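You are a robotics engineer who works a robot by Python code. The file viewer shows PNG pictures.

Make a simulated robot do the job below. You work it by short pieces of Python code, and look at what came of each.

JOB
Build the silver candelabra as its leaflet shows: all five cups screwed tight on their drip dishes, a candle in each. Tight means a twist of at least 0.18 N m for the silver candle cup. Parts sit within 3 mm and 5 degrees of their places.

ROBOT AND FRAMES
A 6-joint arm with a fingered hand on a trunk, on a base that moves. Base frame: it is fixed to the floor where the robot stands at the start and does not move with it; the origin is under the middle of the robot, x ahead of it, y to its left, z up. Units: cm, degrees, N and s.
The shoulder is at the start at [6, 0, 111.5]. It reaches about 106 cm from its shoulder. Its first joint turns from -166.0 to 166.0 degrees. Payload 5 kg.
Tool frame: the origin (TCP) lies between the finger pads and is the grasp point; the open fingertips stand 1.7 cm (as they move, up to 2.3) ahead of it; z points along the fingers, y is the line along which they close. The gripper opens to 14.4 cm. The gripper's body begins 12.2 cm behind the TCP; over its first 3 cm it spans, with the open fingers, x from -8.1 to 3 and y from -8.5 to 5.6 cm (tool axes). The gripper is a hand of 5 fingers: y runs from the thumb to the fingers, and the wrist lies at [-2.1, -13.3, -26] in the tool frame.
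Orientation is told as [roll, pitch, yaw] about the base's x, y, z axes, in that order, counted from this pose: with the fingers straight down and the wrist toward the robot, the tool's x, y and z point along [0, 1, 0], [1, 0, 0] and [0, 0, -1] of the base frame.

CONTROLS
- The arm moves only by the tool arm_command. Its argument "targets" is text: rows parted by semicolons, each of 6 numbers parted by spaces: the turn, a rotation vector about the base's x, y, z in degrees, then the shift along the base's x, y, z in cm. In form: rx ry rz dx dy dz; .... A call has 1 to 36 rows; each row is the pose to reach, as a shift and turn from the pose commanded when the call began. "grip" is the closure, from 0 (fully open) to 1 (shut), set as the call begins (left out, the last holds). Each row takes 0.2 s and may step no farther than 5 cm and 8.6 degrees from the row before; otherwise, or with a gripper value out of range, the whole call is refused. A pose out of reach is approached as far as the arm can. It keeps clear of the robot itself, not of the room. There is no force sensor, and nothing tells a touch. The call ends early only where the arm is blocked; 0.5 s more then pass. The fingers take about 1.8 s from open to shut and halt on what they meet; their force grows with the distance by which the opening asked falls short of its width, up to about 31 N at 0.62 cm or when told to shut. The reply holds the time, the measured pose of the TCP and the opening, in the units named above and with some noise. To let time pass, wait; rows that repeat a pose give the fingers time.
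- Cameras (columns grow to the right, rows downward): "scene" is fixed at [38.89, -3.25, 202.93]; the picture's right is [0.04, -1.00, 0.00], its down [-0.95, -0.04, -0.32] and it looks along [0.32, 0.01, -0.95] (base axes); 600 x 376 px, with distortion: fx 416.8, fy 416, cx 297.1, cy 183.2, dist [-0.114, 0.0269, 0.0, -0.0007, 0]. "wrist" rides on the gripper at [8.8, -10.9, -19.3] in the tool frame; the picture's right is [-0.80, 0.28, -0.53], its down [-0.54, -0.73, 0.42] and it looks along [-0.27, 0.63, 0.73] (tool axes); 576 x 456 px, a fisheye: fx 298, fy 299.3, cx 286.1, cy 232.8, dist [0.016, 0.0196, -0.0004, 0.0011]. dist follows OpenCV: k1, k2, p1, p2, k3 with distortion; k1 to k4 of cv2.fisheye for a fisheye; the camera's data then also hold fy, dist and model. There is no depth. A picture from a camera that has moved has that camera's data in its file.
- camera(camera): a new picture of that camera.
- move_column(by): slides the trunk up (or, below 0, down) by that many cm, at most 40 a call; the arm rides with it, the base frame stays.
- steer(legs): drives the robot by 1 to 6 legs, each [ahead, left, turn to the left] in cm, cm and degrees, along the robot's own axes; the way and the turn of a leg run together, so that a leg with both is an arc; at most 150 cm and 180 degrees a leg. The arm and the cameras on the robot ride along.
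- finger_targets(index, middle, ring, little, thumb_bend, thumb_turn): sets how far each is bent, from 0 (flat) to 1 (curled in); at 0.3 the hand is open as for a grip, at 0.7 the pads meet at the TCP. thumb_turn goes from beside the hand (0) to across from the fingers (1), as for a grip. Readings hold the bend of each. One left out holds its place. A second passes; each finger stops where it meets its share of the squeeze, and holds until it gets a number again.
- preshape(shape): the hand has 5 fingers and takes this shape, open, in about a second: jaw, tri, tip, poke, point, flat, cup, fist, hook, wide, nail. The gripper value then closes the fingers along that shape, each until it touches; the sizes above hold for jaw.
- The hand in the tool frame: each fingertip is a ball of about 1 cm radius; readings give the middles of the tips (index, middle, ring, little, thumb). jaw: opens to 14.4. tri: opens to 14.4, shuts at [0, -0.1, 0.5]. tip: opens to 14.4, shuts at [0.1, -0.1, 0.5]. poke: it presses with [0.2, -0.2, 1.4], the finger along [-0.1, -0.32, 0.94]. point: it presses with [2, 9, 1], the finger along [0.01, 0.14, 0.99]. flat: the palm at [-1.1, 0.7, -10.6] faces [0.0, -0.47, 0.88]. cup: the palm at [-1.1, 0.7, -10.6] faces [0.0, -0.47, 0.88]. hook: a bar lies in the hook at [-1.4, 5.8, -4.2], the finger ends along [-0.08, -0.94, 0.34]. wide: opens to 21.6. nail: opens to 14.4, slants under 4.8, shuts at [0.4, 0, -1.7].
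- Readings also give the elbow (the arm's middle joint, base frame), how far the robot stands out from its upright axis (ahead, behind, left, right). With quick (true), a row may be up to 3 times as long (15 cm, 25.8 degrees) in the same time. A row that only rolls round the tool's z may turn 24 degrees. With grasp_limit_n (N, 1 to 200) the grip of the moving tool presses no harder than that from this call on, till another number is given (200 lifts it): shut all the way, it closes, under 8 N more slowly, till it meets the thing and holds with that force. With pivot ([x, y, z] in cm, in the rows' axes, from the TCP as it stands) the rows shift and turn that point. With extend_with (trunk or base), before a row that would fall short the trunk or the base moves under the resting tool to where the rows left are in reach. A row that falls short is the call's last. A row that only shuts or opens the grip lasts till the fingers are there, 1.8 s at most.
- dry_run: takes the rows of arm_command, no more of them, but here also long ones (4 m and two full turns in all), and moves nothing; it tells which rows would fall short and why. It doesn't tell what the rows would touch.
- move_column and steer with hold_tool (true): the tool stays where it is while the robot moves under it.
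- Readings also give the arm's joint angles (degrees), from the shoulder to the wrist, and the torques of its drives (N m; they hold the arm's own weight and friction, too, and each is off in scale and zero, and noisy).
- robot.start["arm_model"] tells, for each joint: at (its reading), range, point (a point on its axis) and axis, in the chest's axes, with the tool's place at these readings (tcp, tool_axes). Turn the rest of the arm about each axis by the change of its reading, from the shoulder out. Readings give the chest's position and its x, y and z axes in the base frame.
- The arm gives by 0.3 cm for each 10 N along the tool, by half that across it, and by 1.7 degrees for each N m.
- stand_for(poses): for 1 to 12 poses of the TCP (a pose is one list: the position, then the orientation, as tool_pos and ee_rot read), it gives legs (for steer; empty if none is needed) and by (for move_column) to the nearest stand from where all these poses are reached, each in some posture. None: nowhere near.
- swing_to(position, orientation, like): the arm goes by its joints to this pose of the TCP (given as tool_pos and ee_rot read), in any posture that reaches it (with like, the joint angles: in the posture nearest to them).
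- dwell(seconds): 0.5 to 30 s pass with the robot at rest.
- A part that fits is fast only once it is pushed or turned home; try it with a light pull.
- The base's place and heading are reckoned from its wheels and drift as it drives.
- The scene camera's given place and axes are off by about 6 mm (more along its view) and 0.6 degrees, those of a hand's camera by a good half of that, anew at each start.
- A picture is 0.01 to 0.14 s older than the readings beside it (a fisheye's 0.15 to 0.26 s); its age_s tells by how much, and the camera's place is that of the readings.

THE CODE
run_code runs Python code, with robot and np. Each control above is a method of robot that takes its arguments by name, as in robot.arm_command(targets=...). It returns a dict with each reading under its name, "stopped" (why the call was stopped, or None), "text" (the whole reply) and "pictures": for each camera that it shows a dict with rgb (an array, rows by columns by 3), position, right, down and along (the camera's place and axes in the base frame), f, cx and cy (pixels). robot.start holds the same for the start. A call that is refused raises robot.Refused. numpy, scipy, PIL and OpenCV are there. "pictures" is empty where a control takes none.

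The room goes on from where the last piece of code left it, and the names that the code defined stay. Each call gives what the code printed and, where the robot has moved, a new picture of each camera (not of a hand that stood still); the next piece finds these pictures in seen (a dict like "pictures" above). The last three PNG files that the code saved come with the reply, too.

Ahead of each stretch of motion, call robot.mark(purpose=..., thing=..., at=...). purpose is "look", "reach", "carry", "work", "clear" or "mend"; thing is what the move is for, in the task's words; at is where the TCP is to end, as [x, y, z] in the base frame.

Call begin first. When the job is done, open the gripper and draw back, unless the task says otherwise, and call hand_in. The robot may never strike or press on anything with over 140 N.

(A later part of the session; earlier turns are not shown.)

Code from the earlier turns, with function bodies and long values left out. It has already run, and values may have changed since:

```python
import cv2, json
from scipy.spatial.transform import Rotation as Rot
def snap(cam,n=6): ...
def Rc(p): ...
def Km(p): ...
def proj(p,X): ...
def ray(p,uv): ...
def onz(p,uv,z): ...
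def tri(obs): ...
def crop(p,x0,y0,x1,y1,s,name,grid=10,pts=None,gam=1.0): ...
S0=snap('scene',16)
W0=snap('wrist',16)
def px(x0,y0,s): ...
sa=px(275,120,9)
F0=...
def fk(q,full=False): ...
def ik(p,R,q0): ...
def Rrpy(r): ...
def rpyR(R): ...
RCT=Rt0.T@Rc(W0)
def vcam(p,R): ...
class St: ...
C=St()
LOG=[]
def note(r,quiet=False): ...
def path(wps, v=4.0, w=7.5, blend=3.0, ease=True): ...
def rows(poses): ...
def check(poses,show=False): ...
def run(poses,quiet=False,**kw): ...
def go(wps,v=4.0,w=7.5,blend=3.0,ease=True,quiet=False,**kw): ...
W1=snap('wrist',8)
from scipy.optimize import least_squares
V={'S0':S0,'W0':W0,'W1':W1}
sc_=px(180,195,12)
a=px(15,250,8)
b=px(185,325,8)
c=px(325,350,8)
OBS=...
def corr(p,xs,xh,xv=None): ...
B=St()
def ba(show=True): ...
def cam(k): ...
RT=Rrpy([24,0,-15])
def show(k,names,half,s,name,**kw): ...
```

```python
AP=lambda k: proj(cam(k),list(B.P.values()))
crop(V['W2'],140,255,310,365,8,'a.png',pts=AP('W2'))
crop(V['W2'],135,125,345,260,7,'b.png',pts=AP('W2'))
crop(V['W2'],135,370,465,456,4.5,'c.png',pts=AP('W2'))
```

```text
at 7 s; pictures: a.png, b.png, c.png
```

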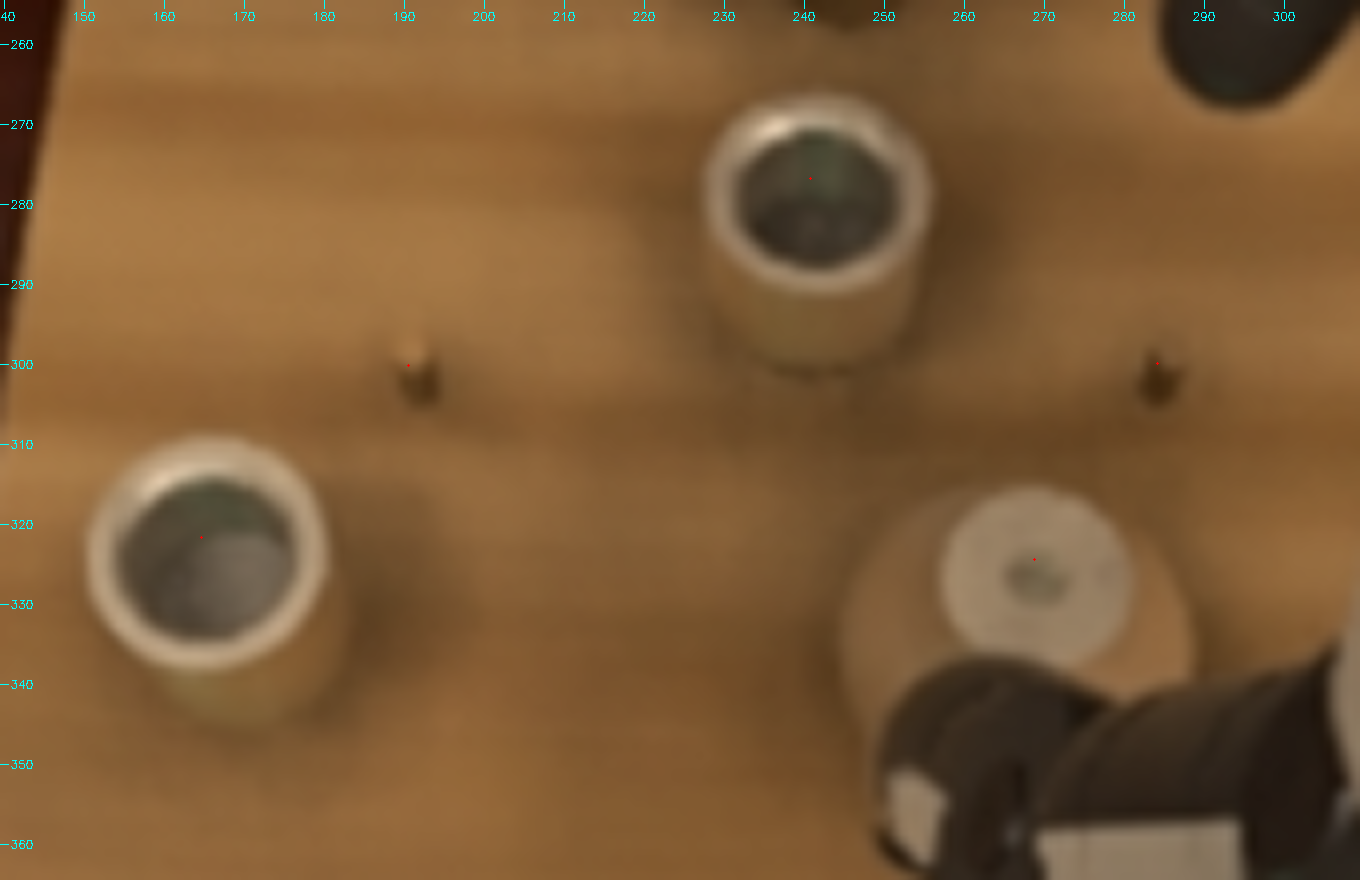

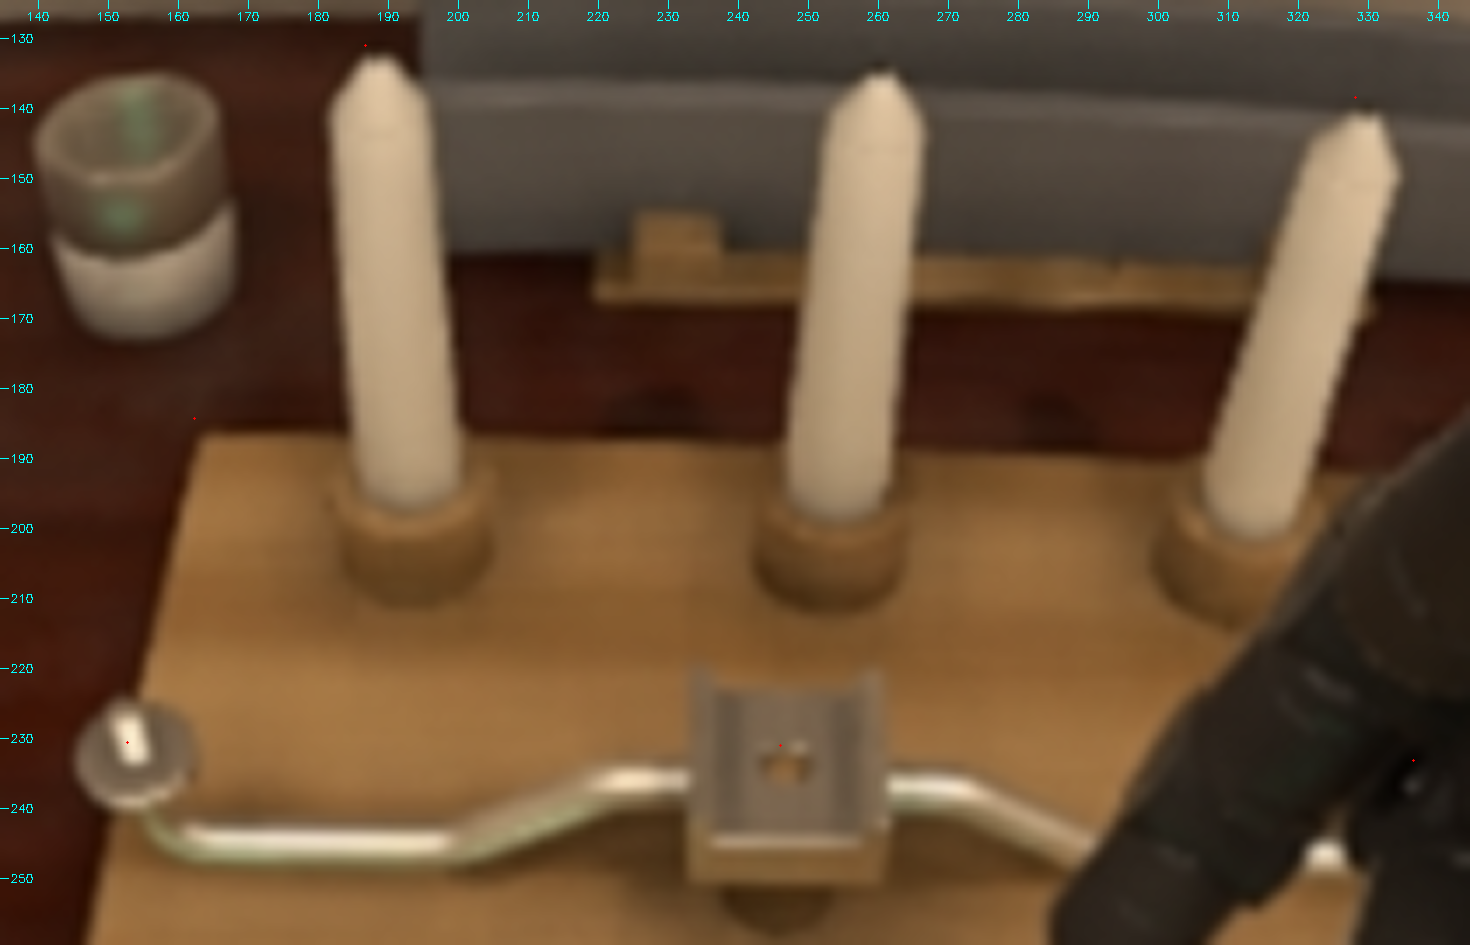

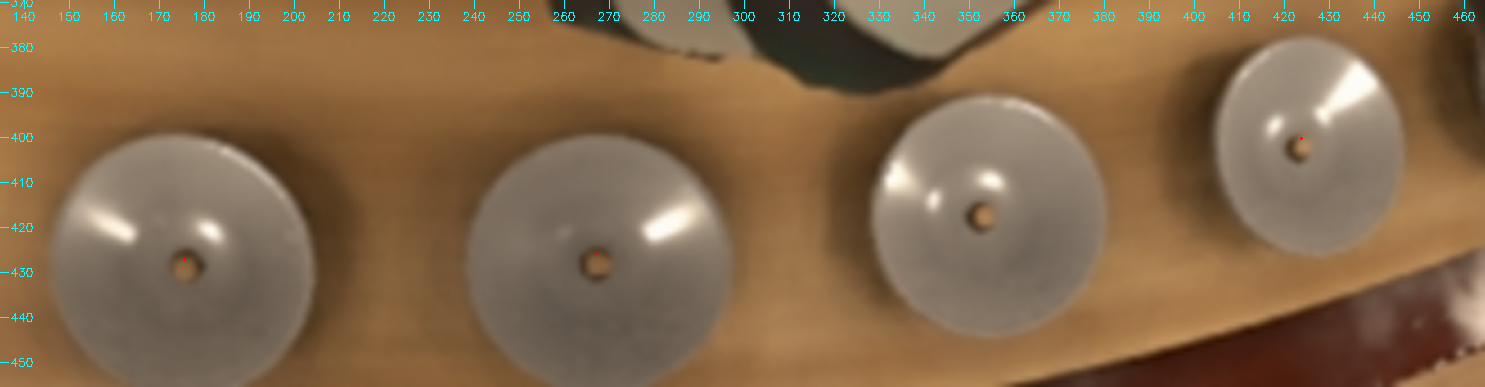

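```python
a=px(140,255,8); b=px(135,125,7); c=px(135,370,4.5)
OBS+=[('W2','c1',a(208,554),.4),('W2','c2',a(817,194),.4),('W2','vase',a(1037,577),.3),('W2','L_c',b(786,764),.4),('W2','L_l',b(137,755),.5),('W2','bBL',b(200,435),.4),
('W2','k1',b(378,60),.7),('W2','k2',b(878,76),.7),('W2','k3',b(1362,118),.7),('S0','k2',sa(484,158),1.5),
('W2','d1',c(187,267),.4),('W2','d2',c(597,265),.4),('W2','d3',c(982,217),.4),('W2','d4',c(1299,147),.4)]
ba()
def circ(c,r,n=48,R=None):
    t=np.linspace(0,2*np.pi,n,endpoint=False); X=np.c_[np.cos(t),np.sin(t),0*t]*r
    return np.array(c)+(X if R is None else X@R.T)
def prof(c,pr,n=48): return np.vstack([circ(np.array(c)+[0,0,dz],r,n) for r,dz in pr])
X=prof(B.P['vase'],[(1.2,0),(2.3,-2.6)])
crop(V['W2'],235,305,300,365,12,'a.png',pts=proj(cam('W2'),X))
crop(V['W0'],100,105,145,148,18,'b.png',pts=proj(cam('W0'),X))
```

```text
xs [ 0.13  0.08  0.41 -0.37  0.19 -0.49] xh [-0.12  0.08 -0.07 -0.04 -0.07  0.03] sd [0.21 0.16 0.17 0.16 0.15 0.12] rms 0.3
L_c [ 82.37 -10.63  80.43] [0.25 0.23 0.36]
L_l [81.    0.78 80.14] [0.26 0.27 0.37]
L_r [ 83.82 -22.07  80.41] [0.26 0.23 0.38]
S_c [ 85.31 -33.62  80.39] [0.51 0.32 0.61]
S_l [ 84.36 -25.77  81.34] [0.25 0.22 0.37]
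S_r [ 86.33 -41.67  81.4 ] [0.3  0.23 0.43]
bBL [92.73  3.78 76.32] [0.32 0.29 0.39]
bBR [ 98.61 -41.81  76.49] [0.33 0.25 0.45]
bFL [54.93 -1.06 76.43] [0.2  0.27 0.37]
bFR [ 60.86 -46.77  76.34] [0.26 0.23 0.52]
ball [ 71.22 -23.88  78.21] [0.42 0.29 0.64]
blk [ 91.89 -32.32  80.98] [0.38 0.25 0.46]
c1 [69.95 -3.55 80.12] [0.19 0.25 0.34]
c2 [ 76.28 -10.72  80.1 ] [0.22 0.23 0.35]
c3 [ 80.29 -35.1   80.48] [0.27 0.22 0.41]
c4 [ 79.3  -40.91  80.25] [0.28 0.22 0.43]
c5 [ 72.56 -40.1   80.32] [0.26 0.22 0.43]
d1 [59.93 -5.9  78.05] [0.17 0.24 0.32]
d2 [ 60.97 -14.61  78.07] [0.17 0.22 0.32]
d3 [ 62.12 -23.36  78.03] [0.18 0.21 0.32]
d4 [ 63.24 -32.09  78.08] [0.18 0.21 0.32]
d5 [ 64.35 -40.81  78.17] [0.25 0.21 0.46]
foot [62.49 22.38 75.17] [0.25 0.39 0.7 ]
k1 [89.81 -2.1  88.75] [0.61 0.32 0.49]
k2 [ 91.12 -10.68  88.65] [0.74 0.24 0.56]
k3 [ 92.18 -19.39  88.65] [0.53 0.25 0.43]
k4 [ 93.26 -28.15  88.88] [0.58 0.28 0.51]
k5 [ 94.46 -36.85  88.92] [0.57 0.33 0.51]
p1 [74.05 -5.16 77.09] [0.37 0.3  0.58]
p2 [ 75.51 -16.04  76.97] [0.43 0.32 0.63]
p3 [ 77.01 -26.94  76.87] [0.46 0.29 0.67]
rodbot [62.51 22.22 78.25] [0.23 0.41 0.51]
rodtop [62.58 22.38 96.83] [0.2  0.37 0.32]
vase [ 70.86 -14.03  80.67] [0.19 0.22 0.33]
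white [ 71.72 -30.58  79.63] [0.24 0.22 0.4 ]
at 7 s; pictures: a.png, b.png
```

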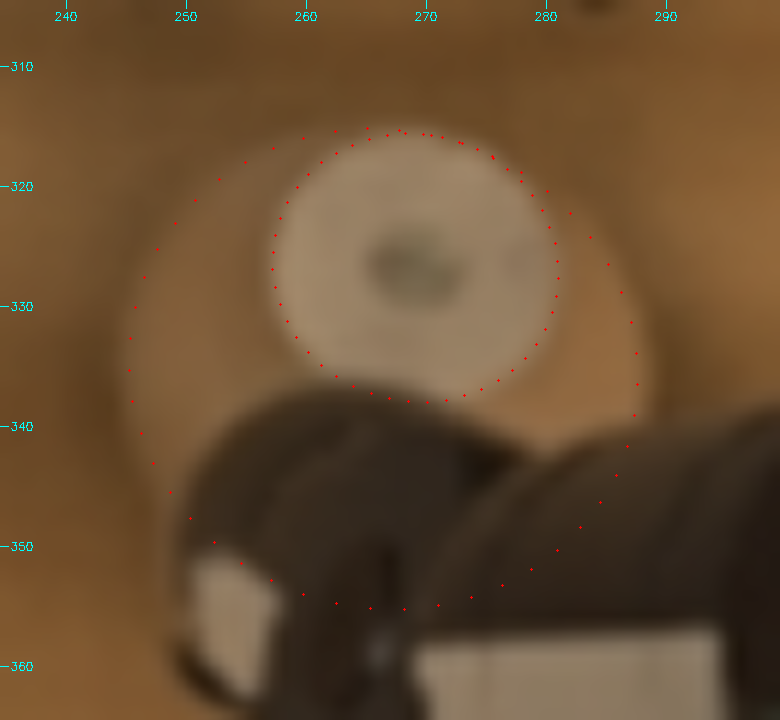

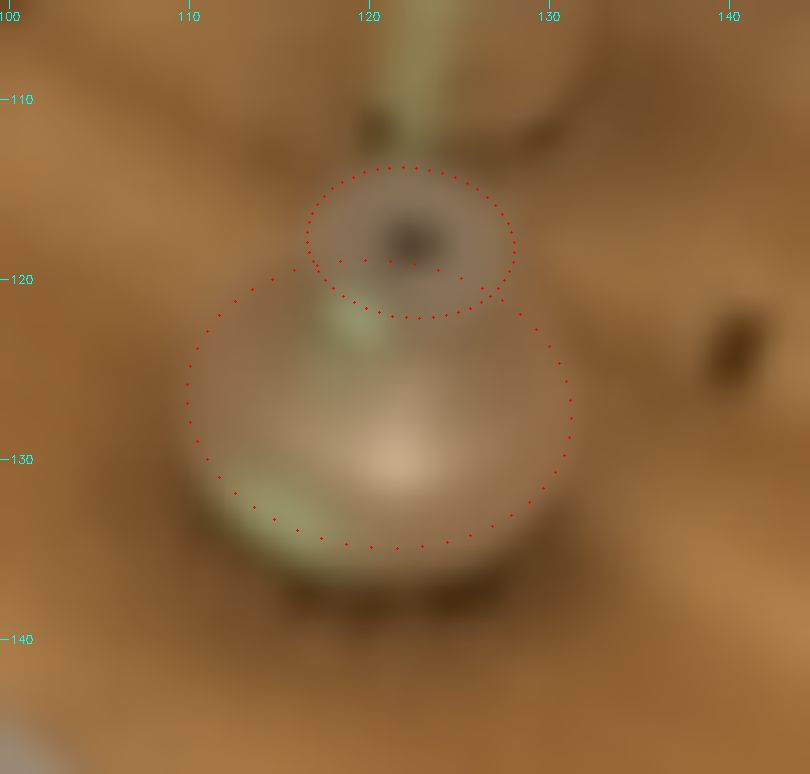

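```python
TIP=np.array([0,0,0.48])
def tcp_for(pt,R): return np.array(pt,float)-R@TIP
g=tcp_for([70.86,-14.03,77.95],RT); print(g)
robot.mark(purpose='reach',thing='silver vase-shaped stem part',at=g.tolist())
r=go([(g+[0,0,4],RT),(g,RT)],v=3)
V['W3']=snap('wrist',8)
crop(V['W3'],225,235,335,345,9,'a.png',pts=np.vstack([proj(cam('W3'),prof(B.P['vase'],[(1.2,0),(2.35,-2.75)])),AP('W3')]))
print(r['fingertips'])
```

```text
[ 70.80946983 -14.21858117  78.38850182]
t 8.7 pos [70.81, -14.22, 78.55] rot [24.1, -0.1, -14.6] dp [ 0.   -0.    0.16] dr [ 0.1 -0.1  0.4] open 6.63 stop None 
  q [25.3, 45.5, 0.0, 101.0, 88.1, 29.8, -97.9] tq [1.7, -27.25, 0.22, -10.07, 0.71, 0.45, -0.14] chest 111.59
[[0.05, 4.24, 0.47], [-1.29, -0.49, -6.67], [-3.5, -1.01, -7.78], [-5.16, -1.22, -8.79], [0.09, -4.47, 0.37]]
at 9 s; pictures: scene, wrist, a.png
```

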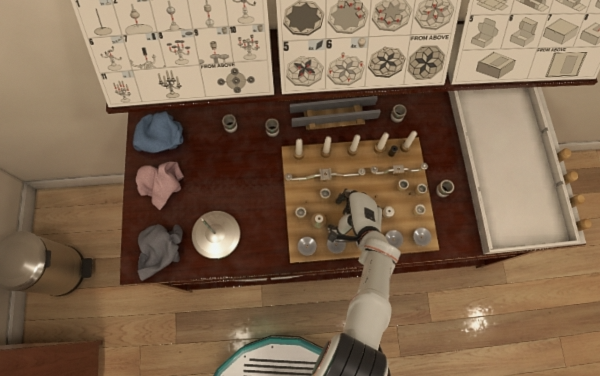

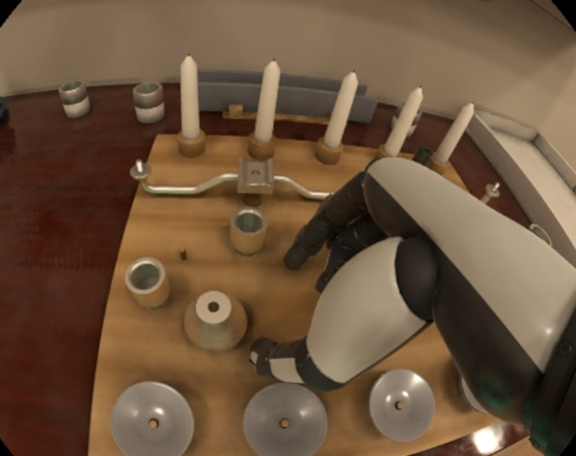

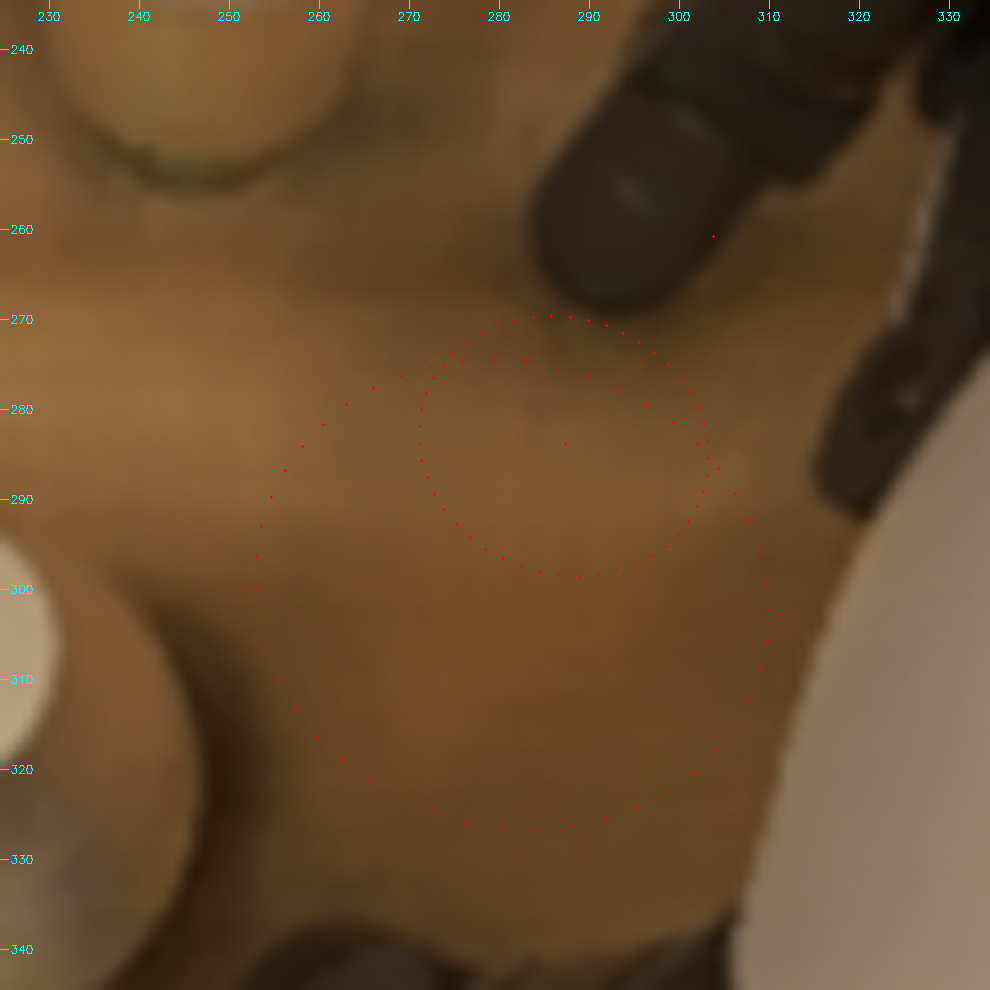

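```python
V['S3']=snap('scene',8)
crop(V['W3'],115,195,275,360,7,'a.png',pts=AP('W3'))
crop(V['S3'],280,165,370,260,10,'b.png',pts=AP('S3'))
crop(V['W3'],120,45,510,215,3.8,'c.png',pts=AP('W3'),grid=20)
```

```text
at 9 s; pictures: a.png, b.png, c.png
```

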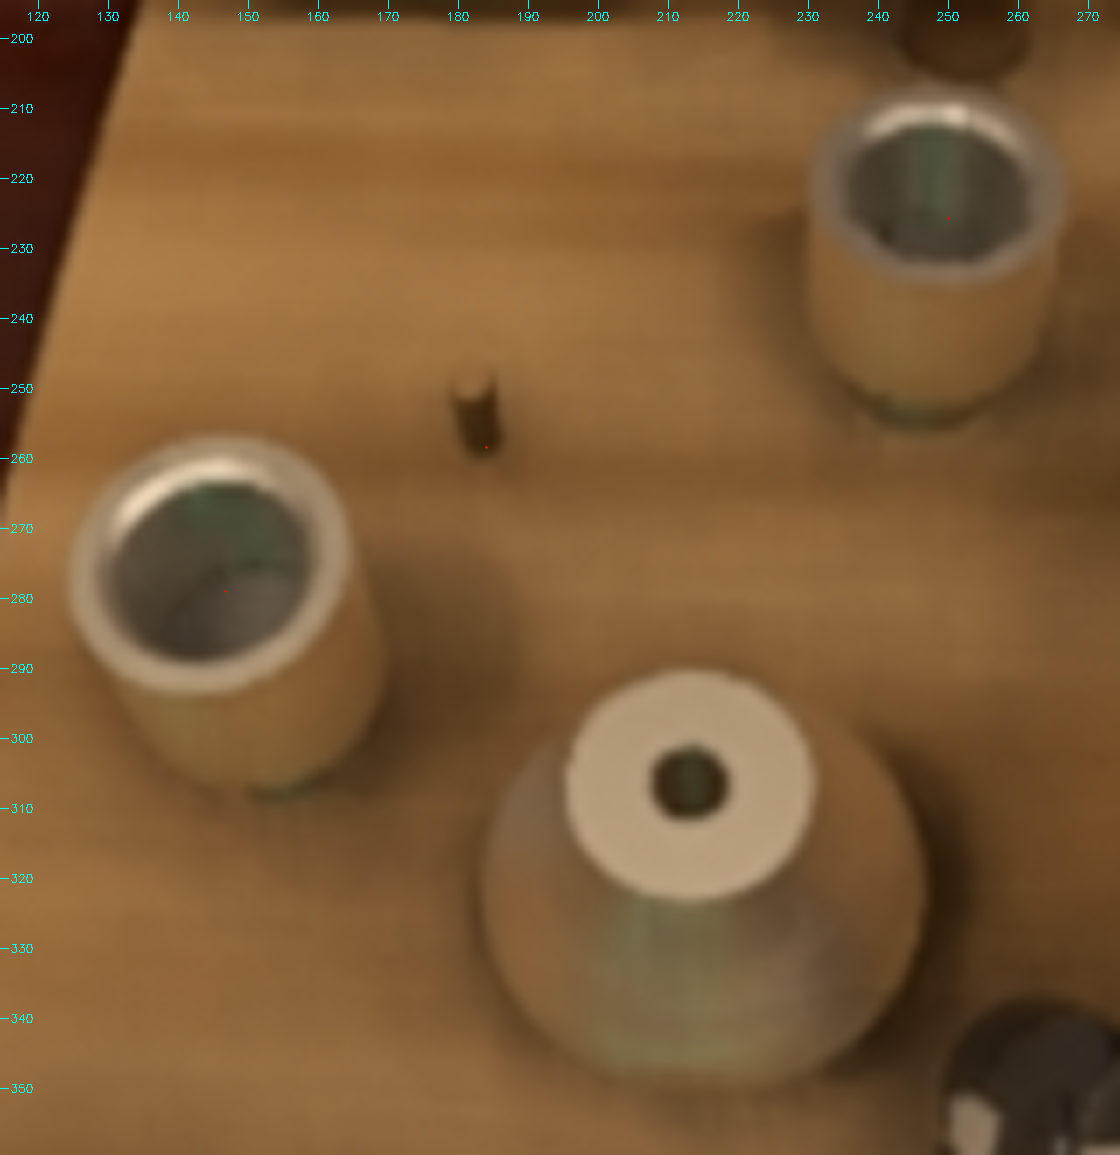

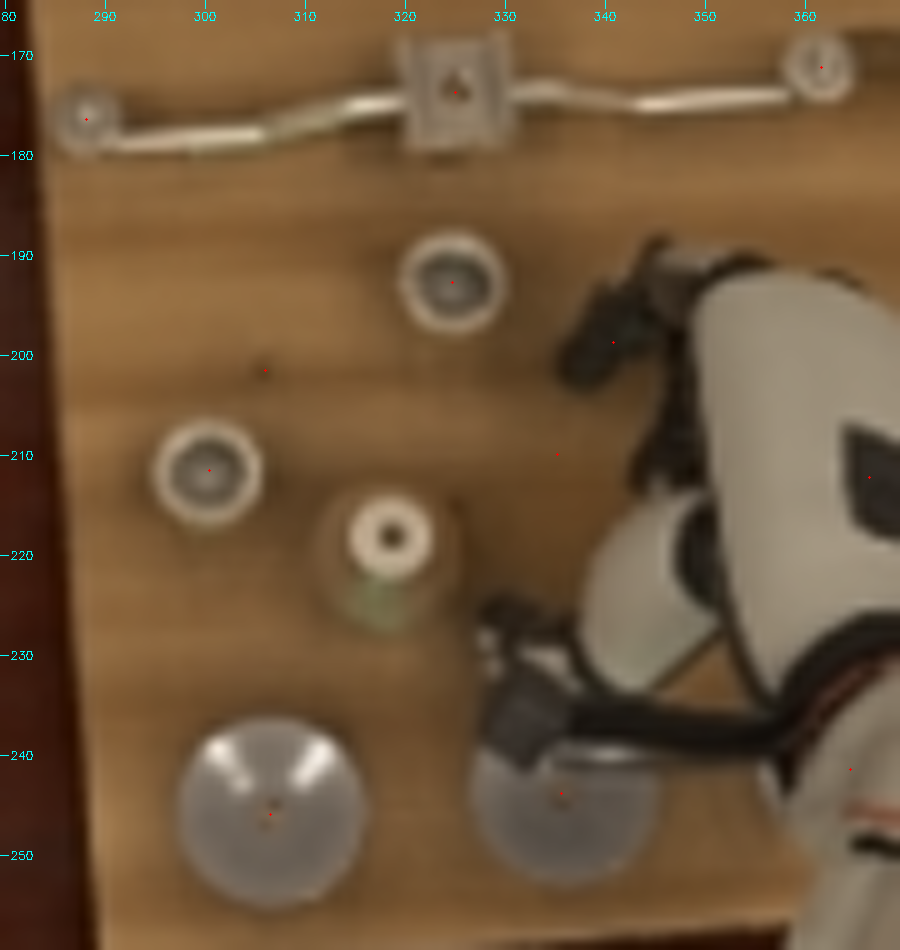

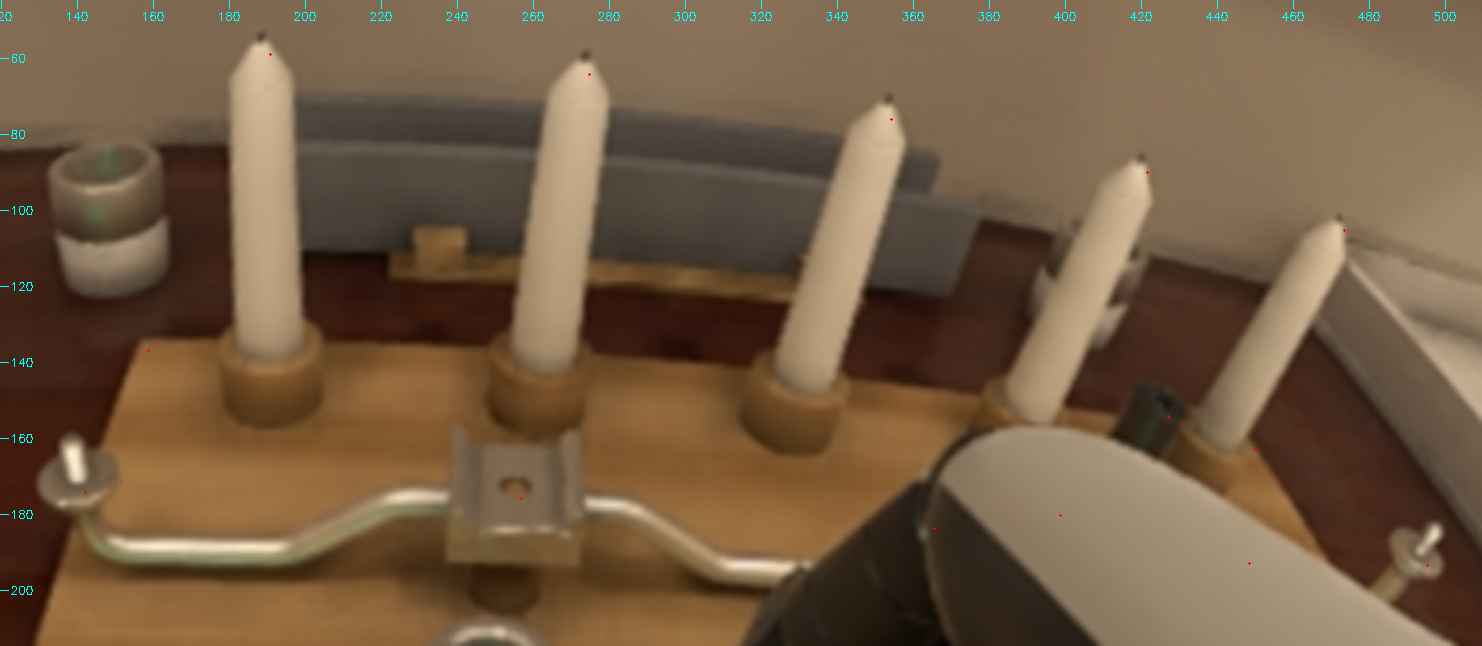

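```python
Wn=snap('wrist',8)
def shift(A,Bb,box):
    x0,y0,x1,y1=box
    ga=cv2.cvtColor(A['rgb'],cv2.COLOR_RGB2GRAY).astype(np.float32)[y0:y1,x0:x1]; gb=cv2.cvtColor(Bb['rgb'],cv2.COLOR_RGB2GRAY).astype(np.float32)[y0:y1,x0:x1]
    M=np.eye(2,3,dtype=np.float32); cc,M=cv2.findTransformECC(ga,gb,M,cv2.MOTION_TRANSLATION); return M[:,2].round(2)
for P in [V['W3'],seen['wrist'],Wn]: print(P['position'],P['along'],P['right'],P['age_s'],shift(V['W3'],P,(115,150,275,290)))
r=robot.camera(camera='wrist'); print(shift(V['W3'],r['pictures']['wrist'],(115,150,275,290)))
for k,i in [('W1',1),('W2',2),('W3',3)]:
    l=LOG[i]; Rm=Rrpy(l['ee_rot']); print(k,(Rm.T@(V[k]['position']-l['tool_pos'])).round(2),Rot.from_matrix(Rm.T@Rc(V[k])@RCT.T).as_rotvec(degrees=True).round(2), (fk(np.array(l['joint angles']))[:3,3]-l['tool_pos']).round(2), l['chest position'],l['robot x, y, heading'])
```

```text
[ 60.39 -11.36  99.79] [ 0.6223 -0.1038 -0.7759] [ 0.0365 -0.9862  0.1612] 0.258 [0. 0.]
[ 60.39 -11.36  99.79] [ 0.6223 -0.1038 -0.7759] [ 0.0365 -0.9862  0.1612] 0.258 [ 0. -0.]
[ 60.39 -11.36  99.79] [ 0.6223 -0.1038 -0.7759] [ 0.0365 -0.9862  0.1612] 0.258 [0. 0.]
[0. 0.]
W1 [  8.77 -11.12 -19.25] [-0.17 -0.07  0.2 ] [-0.18  0.03  0.15] [0.23, -0.0, 111.58] [0.06, -0.05, 0.2]
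W2 [  8.69 -11.07 -19.21] [-0.06  0.01  0.19] [-0.16  0.08  0.19] [0.26, -0.01, 111.58] [0.06, -0.05, 0.2]
W3 [  8.81 -10.77 -19.35] [-0.05  0.04  0.06] [0.   0.03 0.11] [0.21, 0.01, 111.59] [0.06, -0.05, 0.2]
at 9 s; pictures: none, as the robot has not moved
```

```python
r=note(robot.dwell(seconds=0.5))
Wn=snap('wrist',8)
print(Wn['position'],Wn['along'],Wn['right'],Wn['age_s'],shift(V['W3'],Wn,(115,150,275,290)))
```

```text
t 9.2 pos [70.94, -14.28, 78.65] rot [24.2, 0.0, -14.5] dp [ 0.13 -0.06  0.26] dr [ 0.2 -0.1  0.5] open 6.28 stop None 
  q [25.3, 45.4, 0.0, 100.9, 87.6, 29.9, -97.4] tq [2.33, -27.89, 0.52, -9.84, 0.59, -0.12, -0.24] chest 111.58
[ 60.35 -11.35  99.92] [ 0.6221 -0.1033 -0.7761] [ 0.0381 -0.9861  0.1618] 0.234 [0.15 0.11]
at 9 s; pictures: scene, wrist
```

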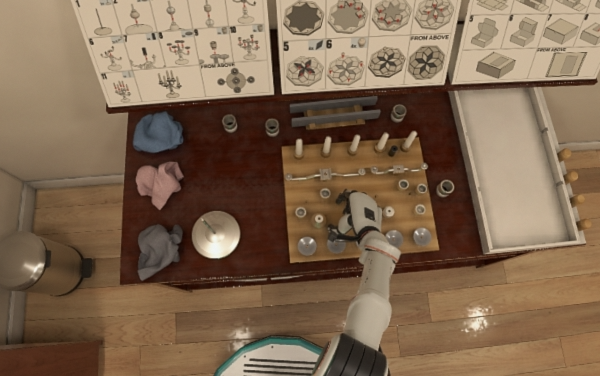

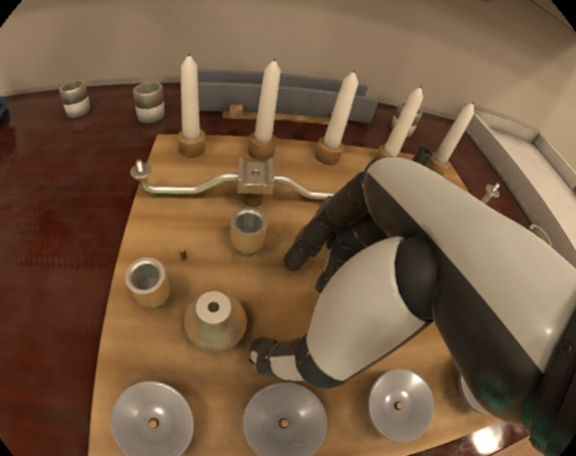

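```python
for k in ['position','right','down','along']: V['W3'][k]=(V['W3'][k]+Wn[k])/2
a=px(115,195,7); b=px(280,165,10); c=px(120,45,3.8)
OBS+=[('W3','c1',a(211,564),.5),('W3','c2',a(937,184),.5),('W3','vase2',a(690,784),.3),('S3','vase2',b(392,537),.3),('W3','L_c',c(515,487),.5),('W3','L_l',c(79,479),.6),('W3','bBL',c(141,339),.5),
('W3','k1',c(261,41),.7),('W3','k2',c(586,60),.7),('W3','k3',c(887,101),.7),('W3','k4',c(1140,161),.7),('W3','k5',c(1338,221),.7),('W3','blk',c(1163,402),.7),('W3','S_r',c(1418,552),.7),
('W3','p1t',a(472,383),.7),('W2','p1t',px(140,255,8)(412,350),.7)]
crop(V['W3'],100,360,445,456,4.5,'c.png',pts=AP('W3'))
ba()
```

```text
xs [ 0.14  0.07  0.55 -0.29  0.2  -0.58] xh [ 0.02  0.09  0.02  0.11 -0.08  0.09] sd [0.2  0.15 0.16 0.15 0.14 0.11] rms 0.42
L_c [ 82.57 -10.65  80.56] [0.23 0.21 0.31]
L_l [81.12  0.72 80.4 ] [0.24 0.24 0.31]
L_r [ 84.01 -22.06  80.58] [0.24 0.21 0.33]
S_c [ 85.54 -33.61  80.51] [0.5  0.31 0.58]
S_l [ 84.56 -25.77  81.5 ] [0.24 0.21 0.33]
S_r [ 86.7  -41.66  81.43] [0.22 0.22 0.32]
bBL [92.8   3.73 76.68] [0.29 0.26 0.33]
bBR [ 98.84 -41.78  76.65] [0.3  0.24 0.4 ]
bFL [55.11 -1.13 76.61] [0.19 0.25 0.34]
bFR [ 61.16 -46.8   76.32] [0.25 0.22 0.48]
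ball [ 71.44 -23.9   78.35] [0.41 0.28 0.61]
blk [ 92.05 -32.26  81.23] [0.29 0.24 0.33]
c1 [70.11 -3.6  80.32] [0.19 0.23 0.3 ]
c2 [ 76.4  -10.76  80.42] [0.21 0.21 0.3 ]
c3 [ 80.52 -35.09  80.6 ] [0.26 0.21 0.37]
c4 [ 79.56 -40.91  80.34] [0.27 0.21 0.39]
c5 [ 72.82 -40.11  80.38] [0.25 0.21 0.39]
d1 [60.14 -5.95 78.2 ] [0.16 0.22 0.29]
d2 [ 61.19 -14.64  78.19] [0.16 0.2  0.29]
d3 [ 62.34 -23.37  78.13] [0.17 0.2  0.29]
d4 [ 63.47 -32.1   78.14] [0.17 0.2  0.29]
d5 [ 64.62 -40.83  78.2 ] [0.24 0.2  0.42]
foot [62.65 22.24 75.44] [0.25 0.36 0.68]
k1 [89.83 -2.13 89.04] [0.39 0.25 0.29]
k2 [ 91.08 -10.75  88.98] [0.42 0.22 0.31]
k3 [ 91.93 -19.32  89.15] [0.4  0.23 0.3 ]
k4 [ 93.48 -28.14  89.01] [0.35 0.24 0.3 ]
k5 [ 94.68 -36.86  89.01] [0.35 0.27 0.31]
p1 [74.22 -5.2  77.31] [0.36 0.28 0.56]
p1t [74.54 -5.15 77.69] [0.38 0.27 0.64]
p2 [ 75.71 -16.05  77.16] [0.42 0.31 0.6 ]
p3 [ 77.23 -26.94  77.02] [0.46 0.28 0.64]
rodbot [62.68 22.08 78.5 ] [0.22 0.38 0.49]
rodtop [62.73 22.26 96.99] [0.19 0.35 0.29]
vase [ 71.04 -14.06  80.84] [0.18 0.2  0.3 ]
vase2 [68.24 -9.2  80.85] [0.24 0.21 0.52]
white [ 71.96 -30.59  79.73] [0.23 0.21 0.36]
at 9 s; pictures: c.png
```

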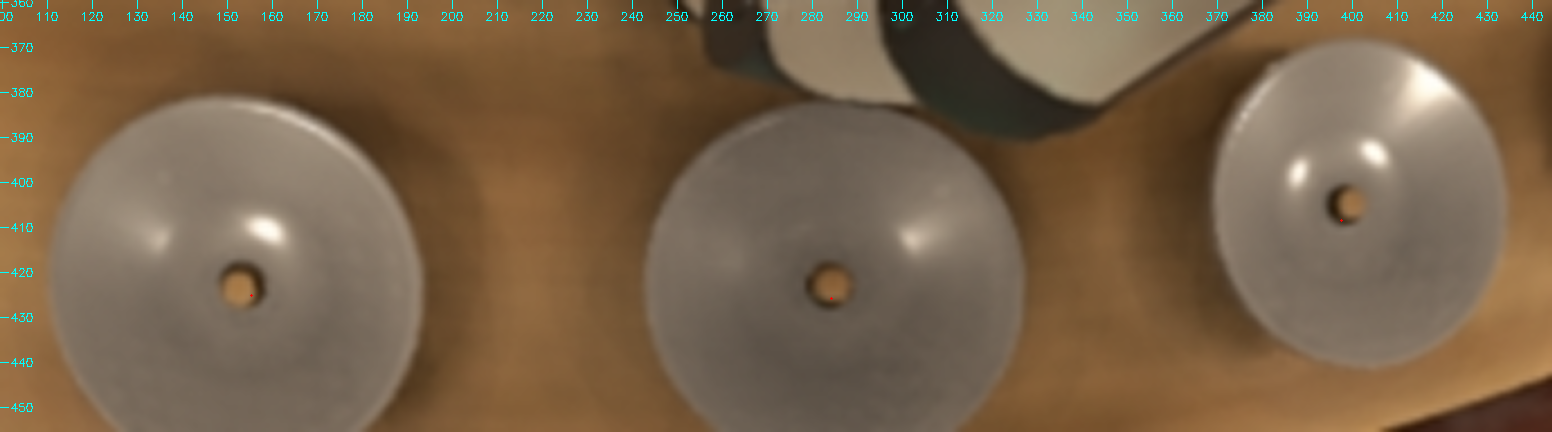

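```python
c=px(100,360,4.5)
OBS+=[('W3','d1',c(242,285),.4),('W3','d2',c(829,285),.4),('W3','d3',c(1347,204),.4)]
PCT=np.array([8.8,-10.9,-19.3])
def wsnap(name,n=6,cmd=True):
    p=snap('wrist',n); l=C.last
    Rm=Rrpy(l['ee_rot']); R1=Rc(p)@RCT.T; p1=p['position']-R1@PCT
    R=Rot.from_matrix([Rm,R1]).mean().as_matrix()
    pos=np.mean([np.array(l['tool_pos']),p1]+([C.p] if cmd else []),0)
    d=vcam(pos,R); d['rgb']=p['rgb']; d['rgbf']=p['rgbf']; d['tp']=pos; d['tR']=R; d['raw']=(np.array(l['tool_pos']),p1,C.p.copy()); d['tips']=np.array(l['fingertips'])
    V[name]=d; return d
g=tcp_for([68.25,-9.2,78.2],RT)
robot.mark(purpose='mend',thing='silver vase-shaped stem part, which had shifted',at=(g+[0,0,4.2]).tolist())
r=go([(C.p+[0,0,4.2],RT),(g+[0,0,4.2],RT)],v=3,blend=1.5)
wsnap('W4'); V['S4']=snap('scene',6)
crop(V['S4'],280,165,440,260,8,'b.png',pts=AP('S4'))
crop(V['W4'],170,225,340,380,7,'a.png',pts=np.vstack([proj(cam('W4'),prof(B.P['vase2'],[(1.2,0),(2.35,-2.75)])),AP('W4')]))
```

```text
t 10.7 pos [68.3, -9.5, 82.93] rot [24.0, -0.1, -14.9] dp [ 0.1  -0.11  0.09] dr [-0.  -0.1  0.1] open 6.77 stop None 
  q [21.5, 35.5, 0.0, 111.5, 93.9, 27.2, -99.2] tq [1.32, -28.16, 0.38, -10.87, 0.79, 1.69, 0.0] chest 111.58
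at 11 s; pictures: scene, wrist, b.png, a.png
```

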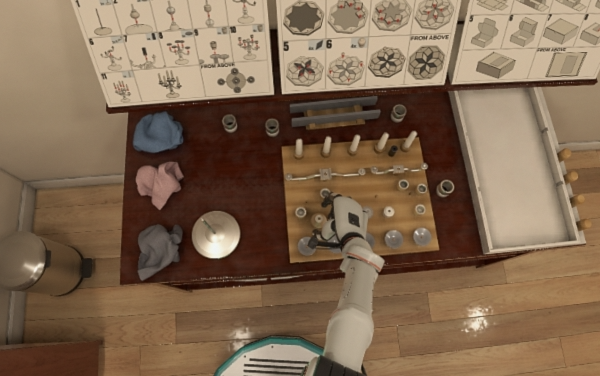

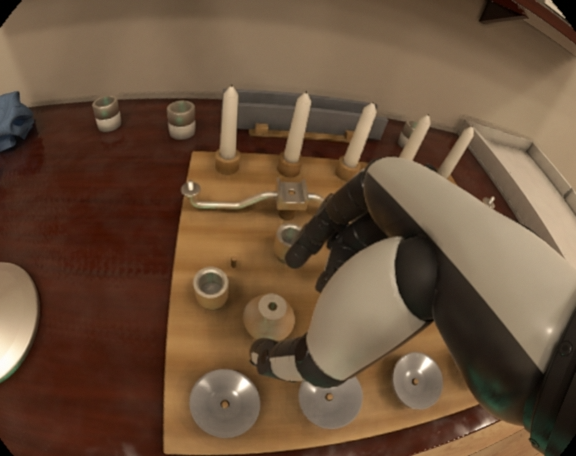

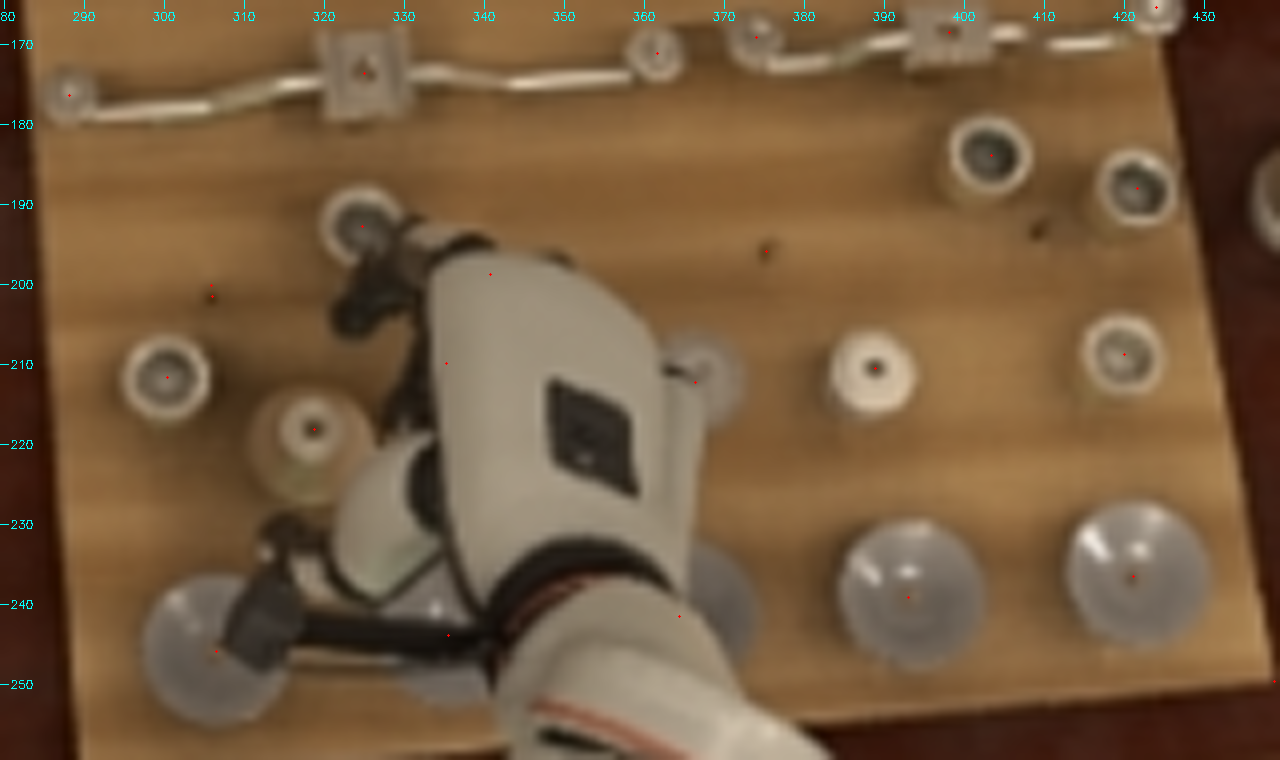

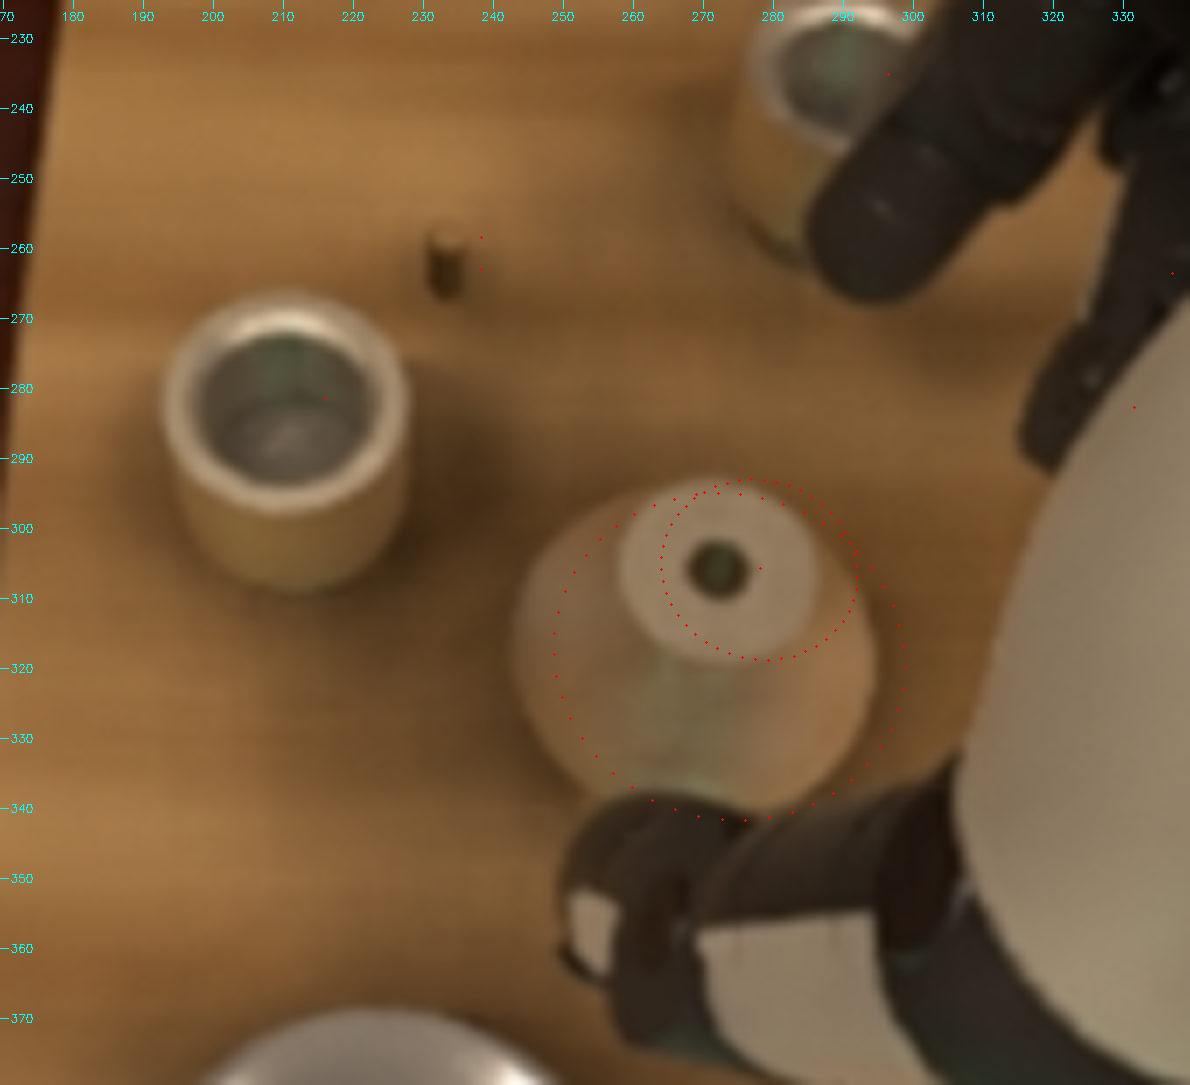

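```python
print(V['W4']['raw'], seen['wrist']['age_s'])
old=V['W4']
r=note(robot.dwell(seconds=0.5))
wsnap('W4'); print(shift(old,V['W4'],(170,250,245,320)),V['W4']['raw'])
crop(V['W4'],170,225,340,380,7,'a.png',pts=np.vstack([proj(cam('W4'),prof(B.P['vase2'],[(1.2,0),(2.35,-2.75)])),AP('W4')]))
```

```text
(array([68.3 , -9.5 , 82.93]), array([68.11652412, -9.3915482 , 82.75007393]), array([68.19946983, -9.38858117, 82.83850182])) 0.254
t 11.2 pos [68.3, -9.52, 82.91] rot [24.2, 0.1, -14.8] dp [ 0.1  -0.13  0.07] dr [0.2 0.  0.2] open 6.77 stop None 
  q [21.6, 35.6, 0.0, 111.3, 93.5, 27.4, -98.8] tq [0.86, -28.39, 0.0, -11.2, 0.61, 1.6, 0.0] chest 111.58
[ 3.99 -1.49] (array([68.3 , -9.52, 82.91]), array([68.01225026, -9.45477956, 82.69325718]), array([68.19946983, -9.38858117, 82.83850182]))
at 11 s; pictures: scene, wrist, a.png
```

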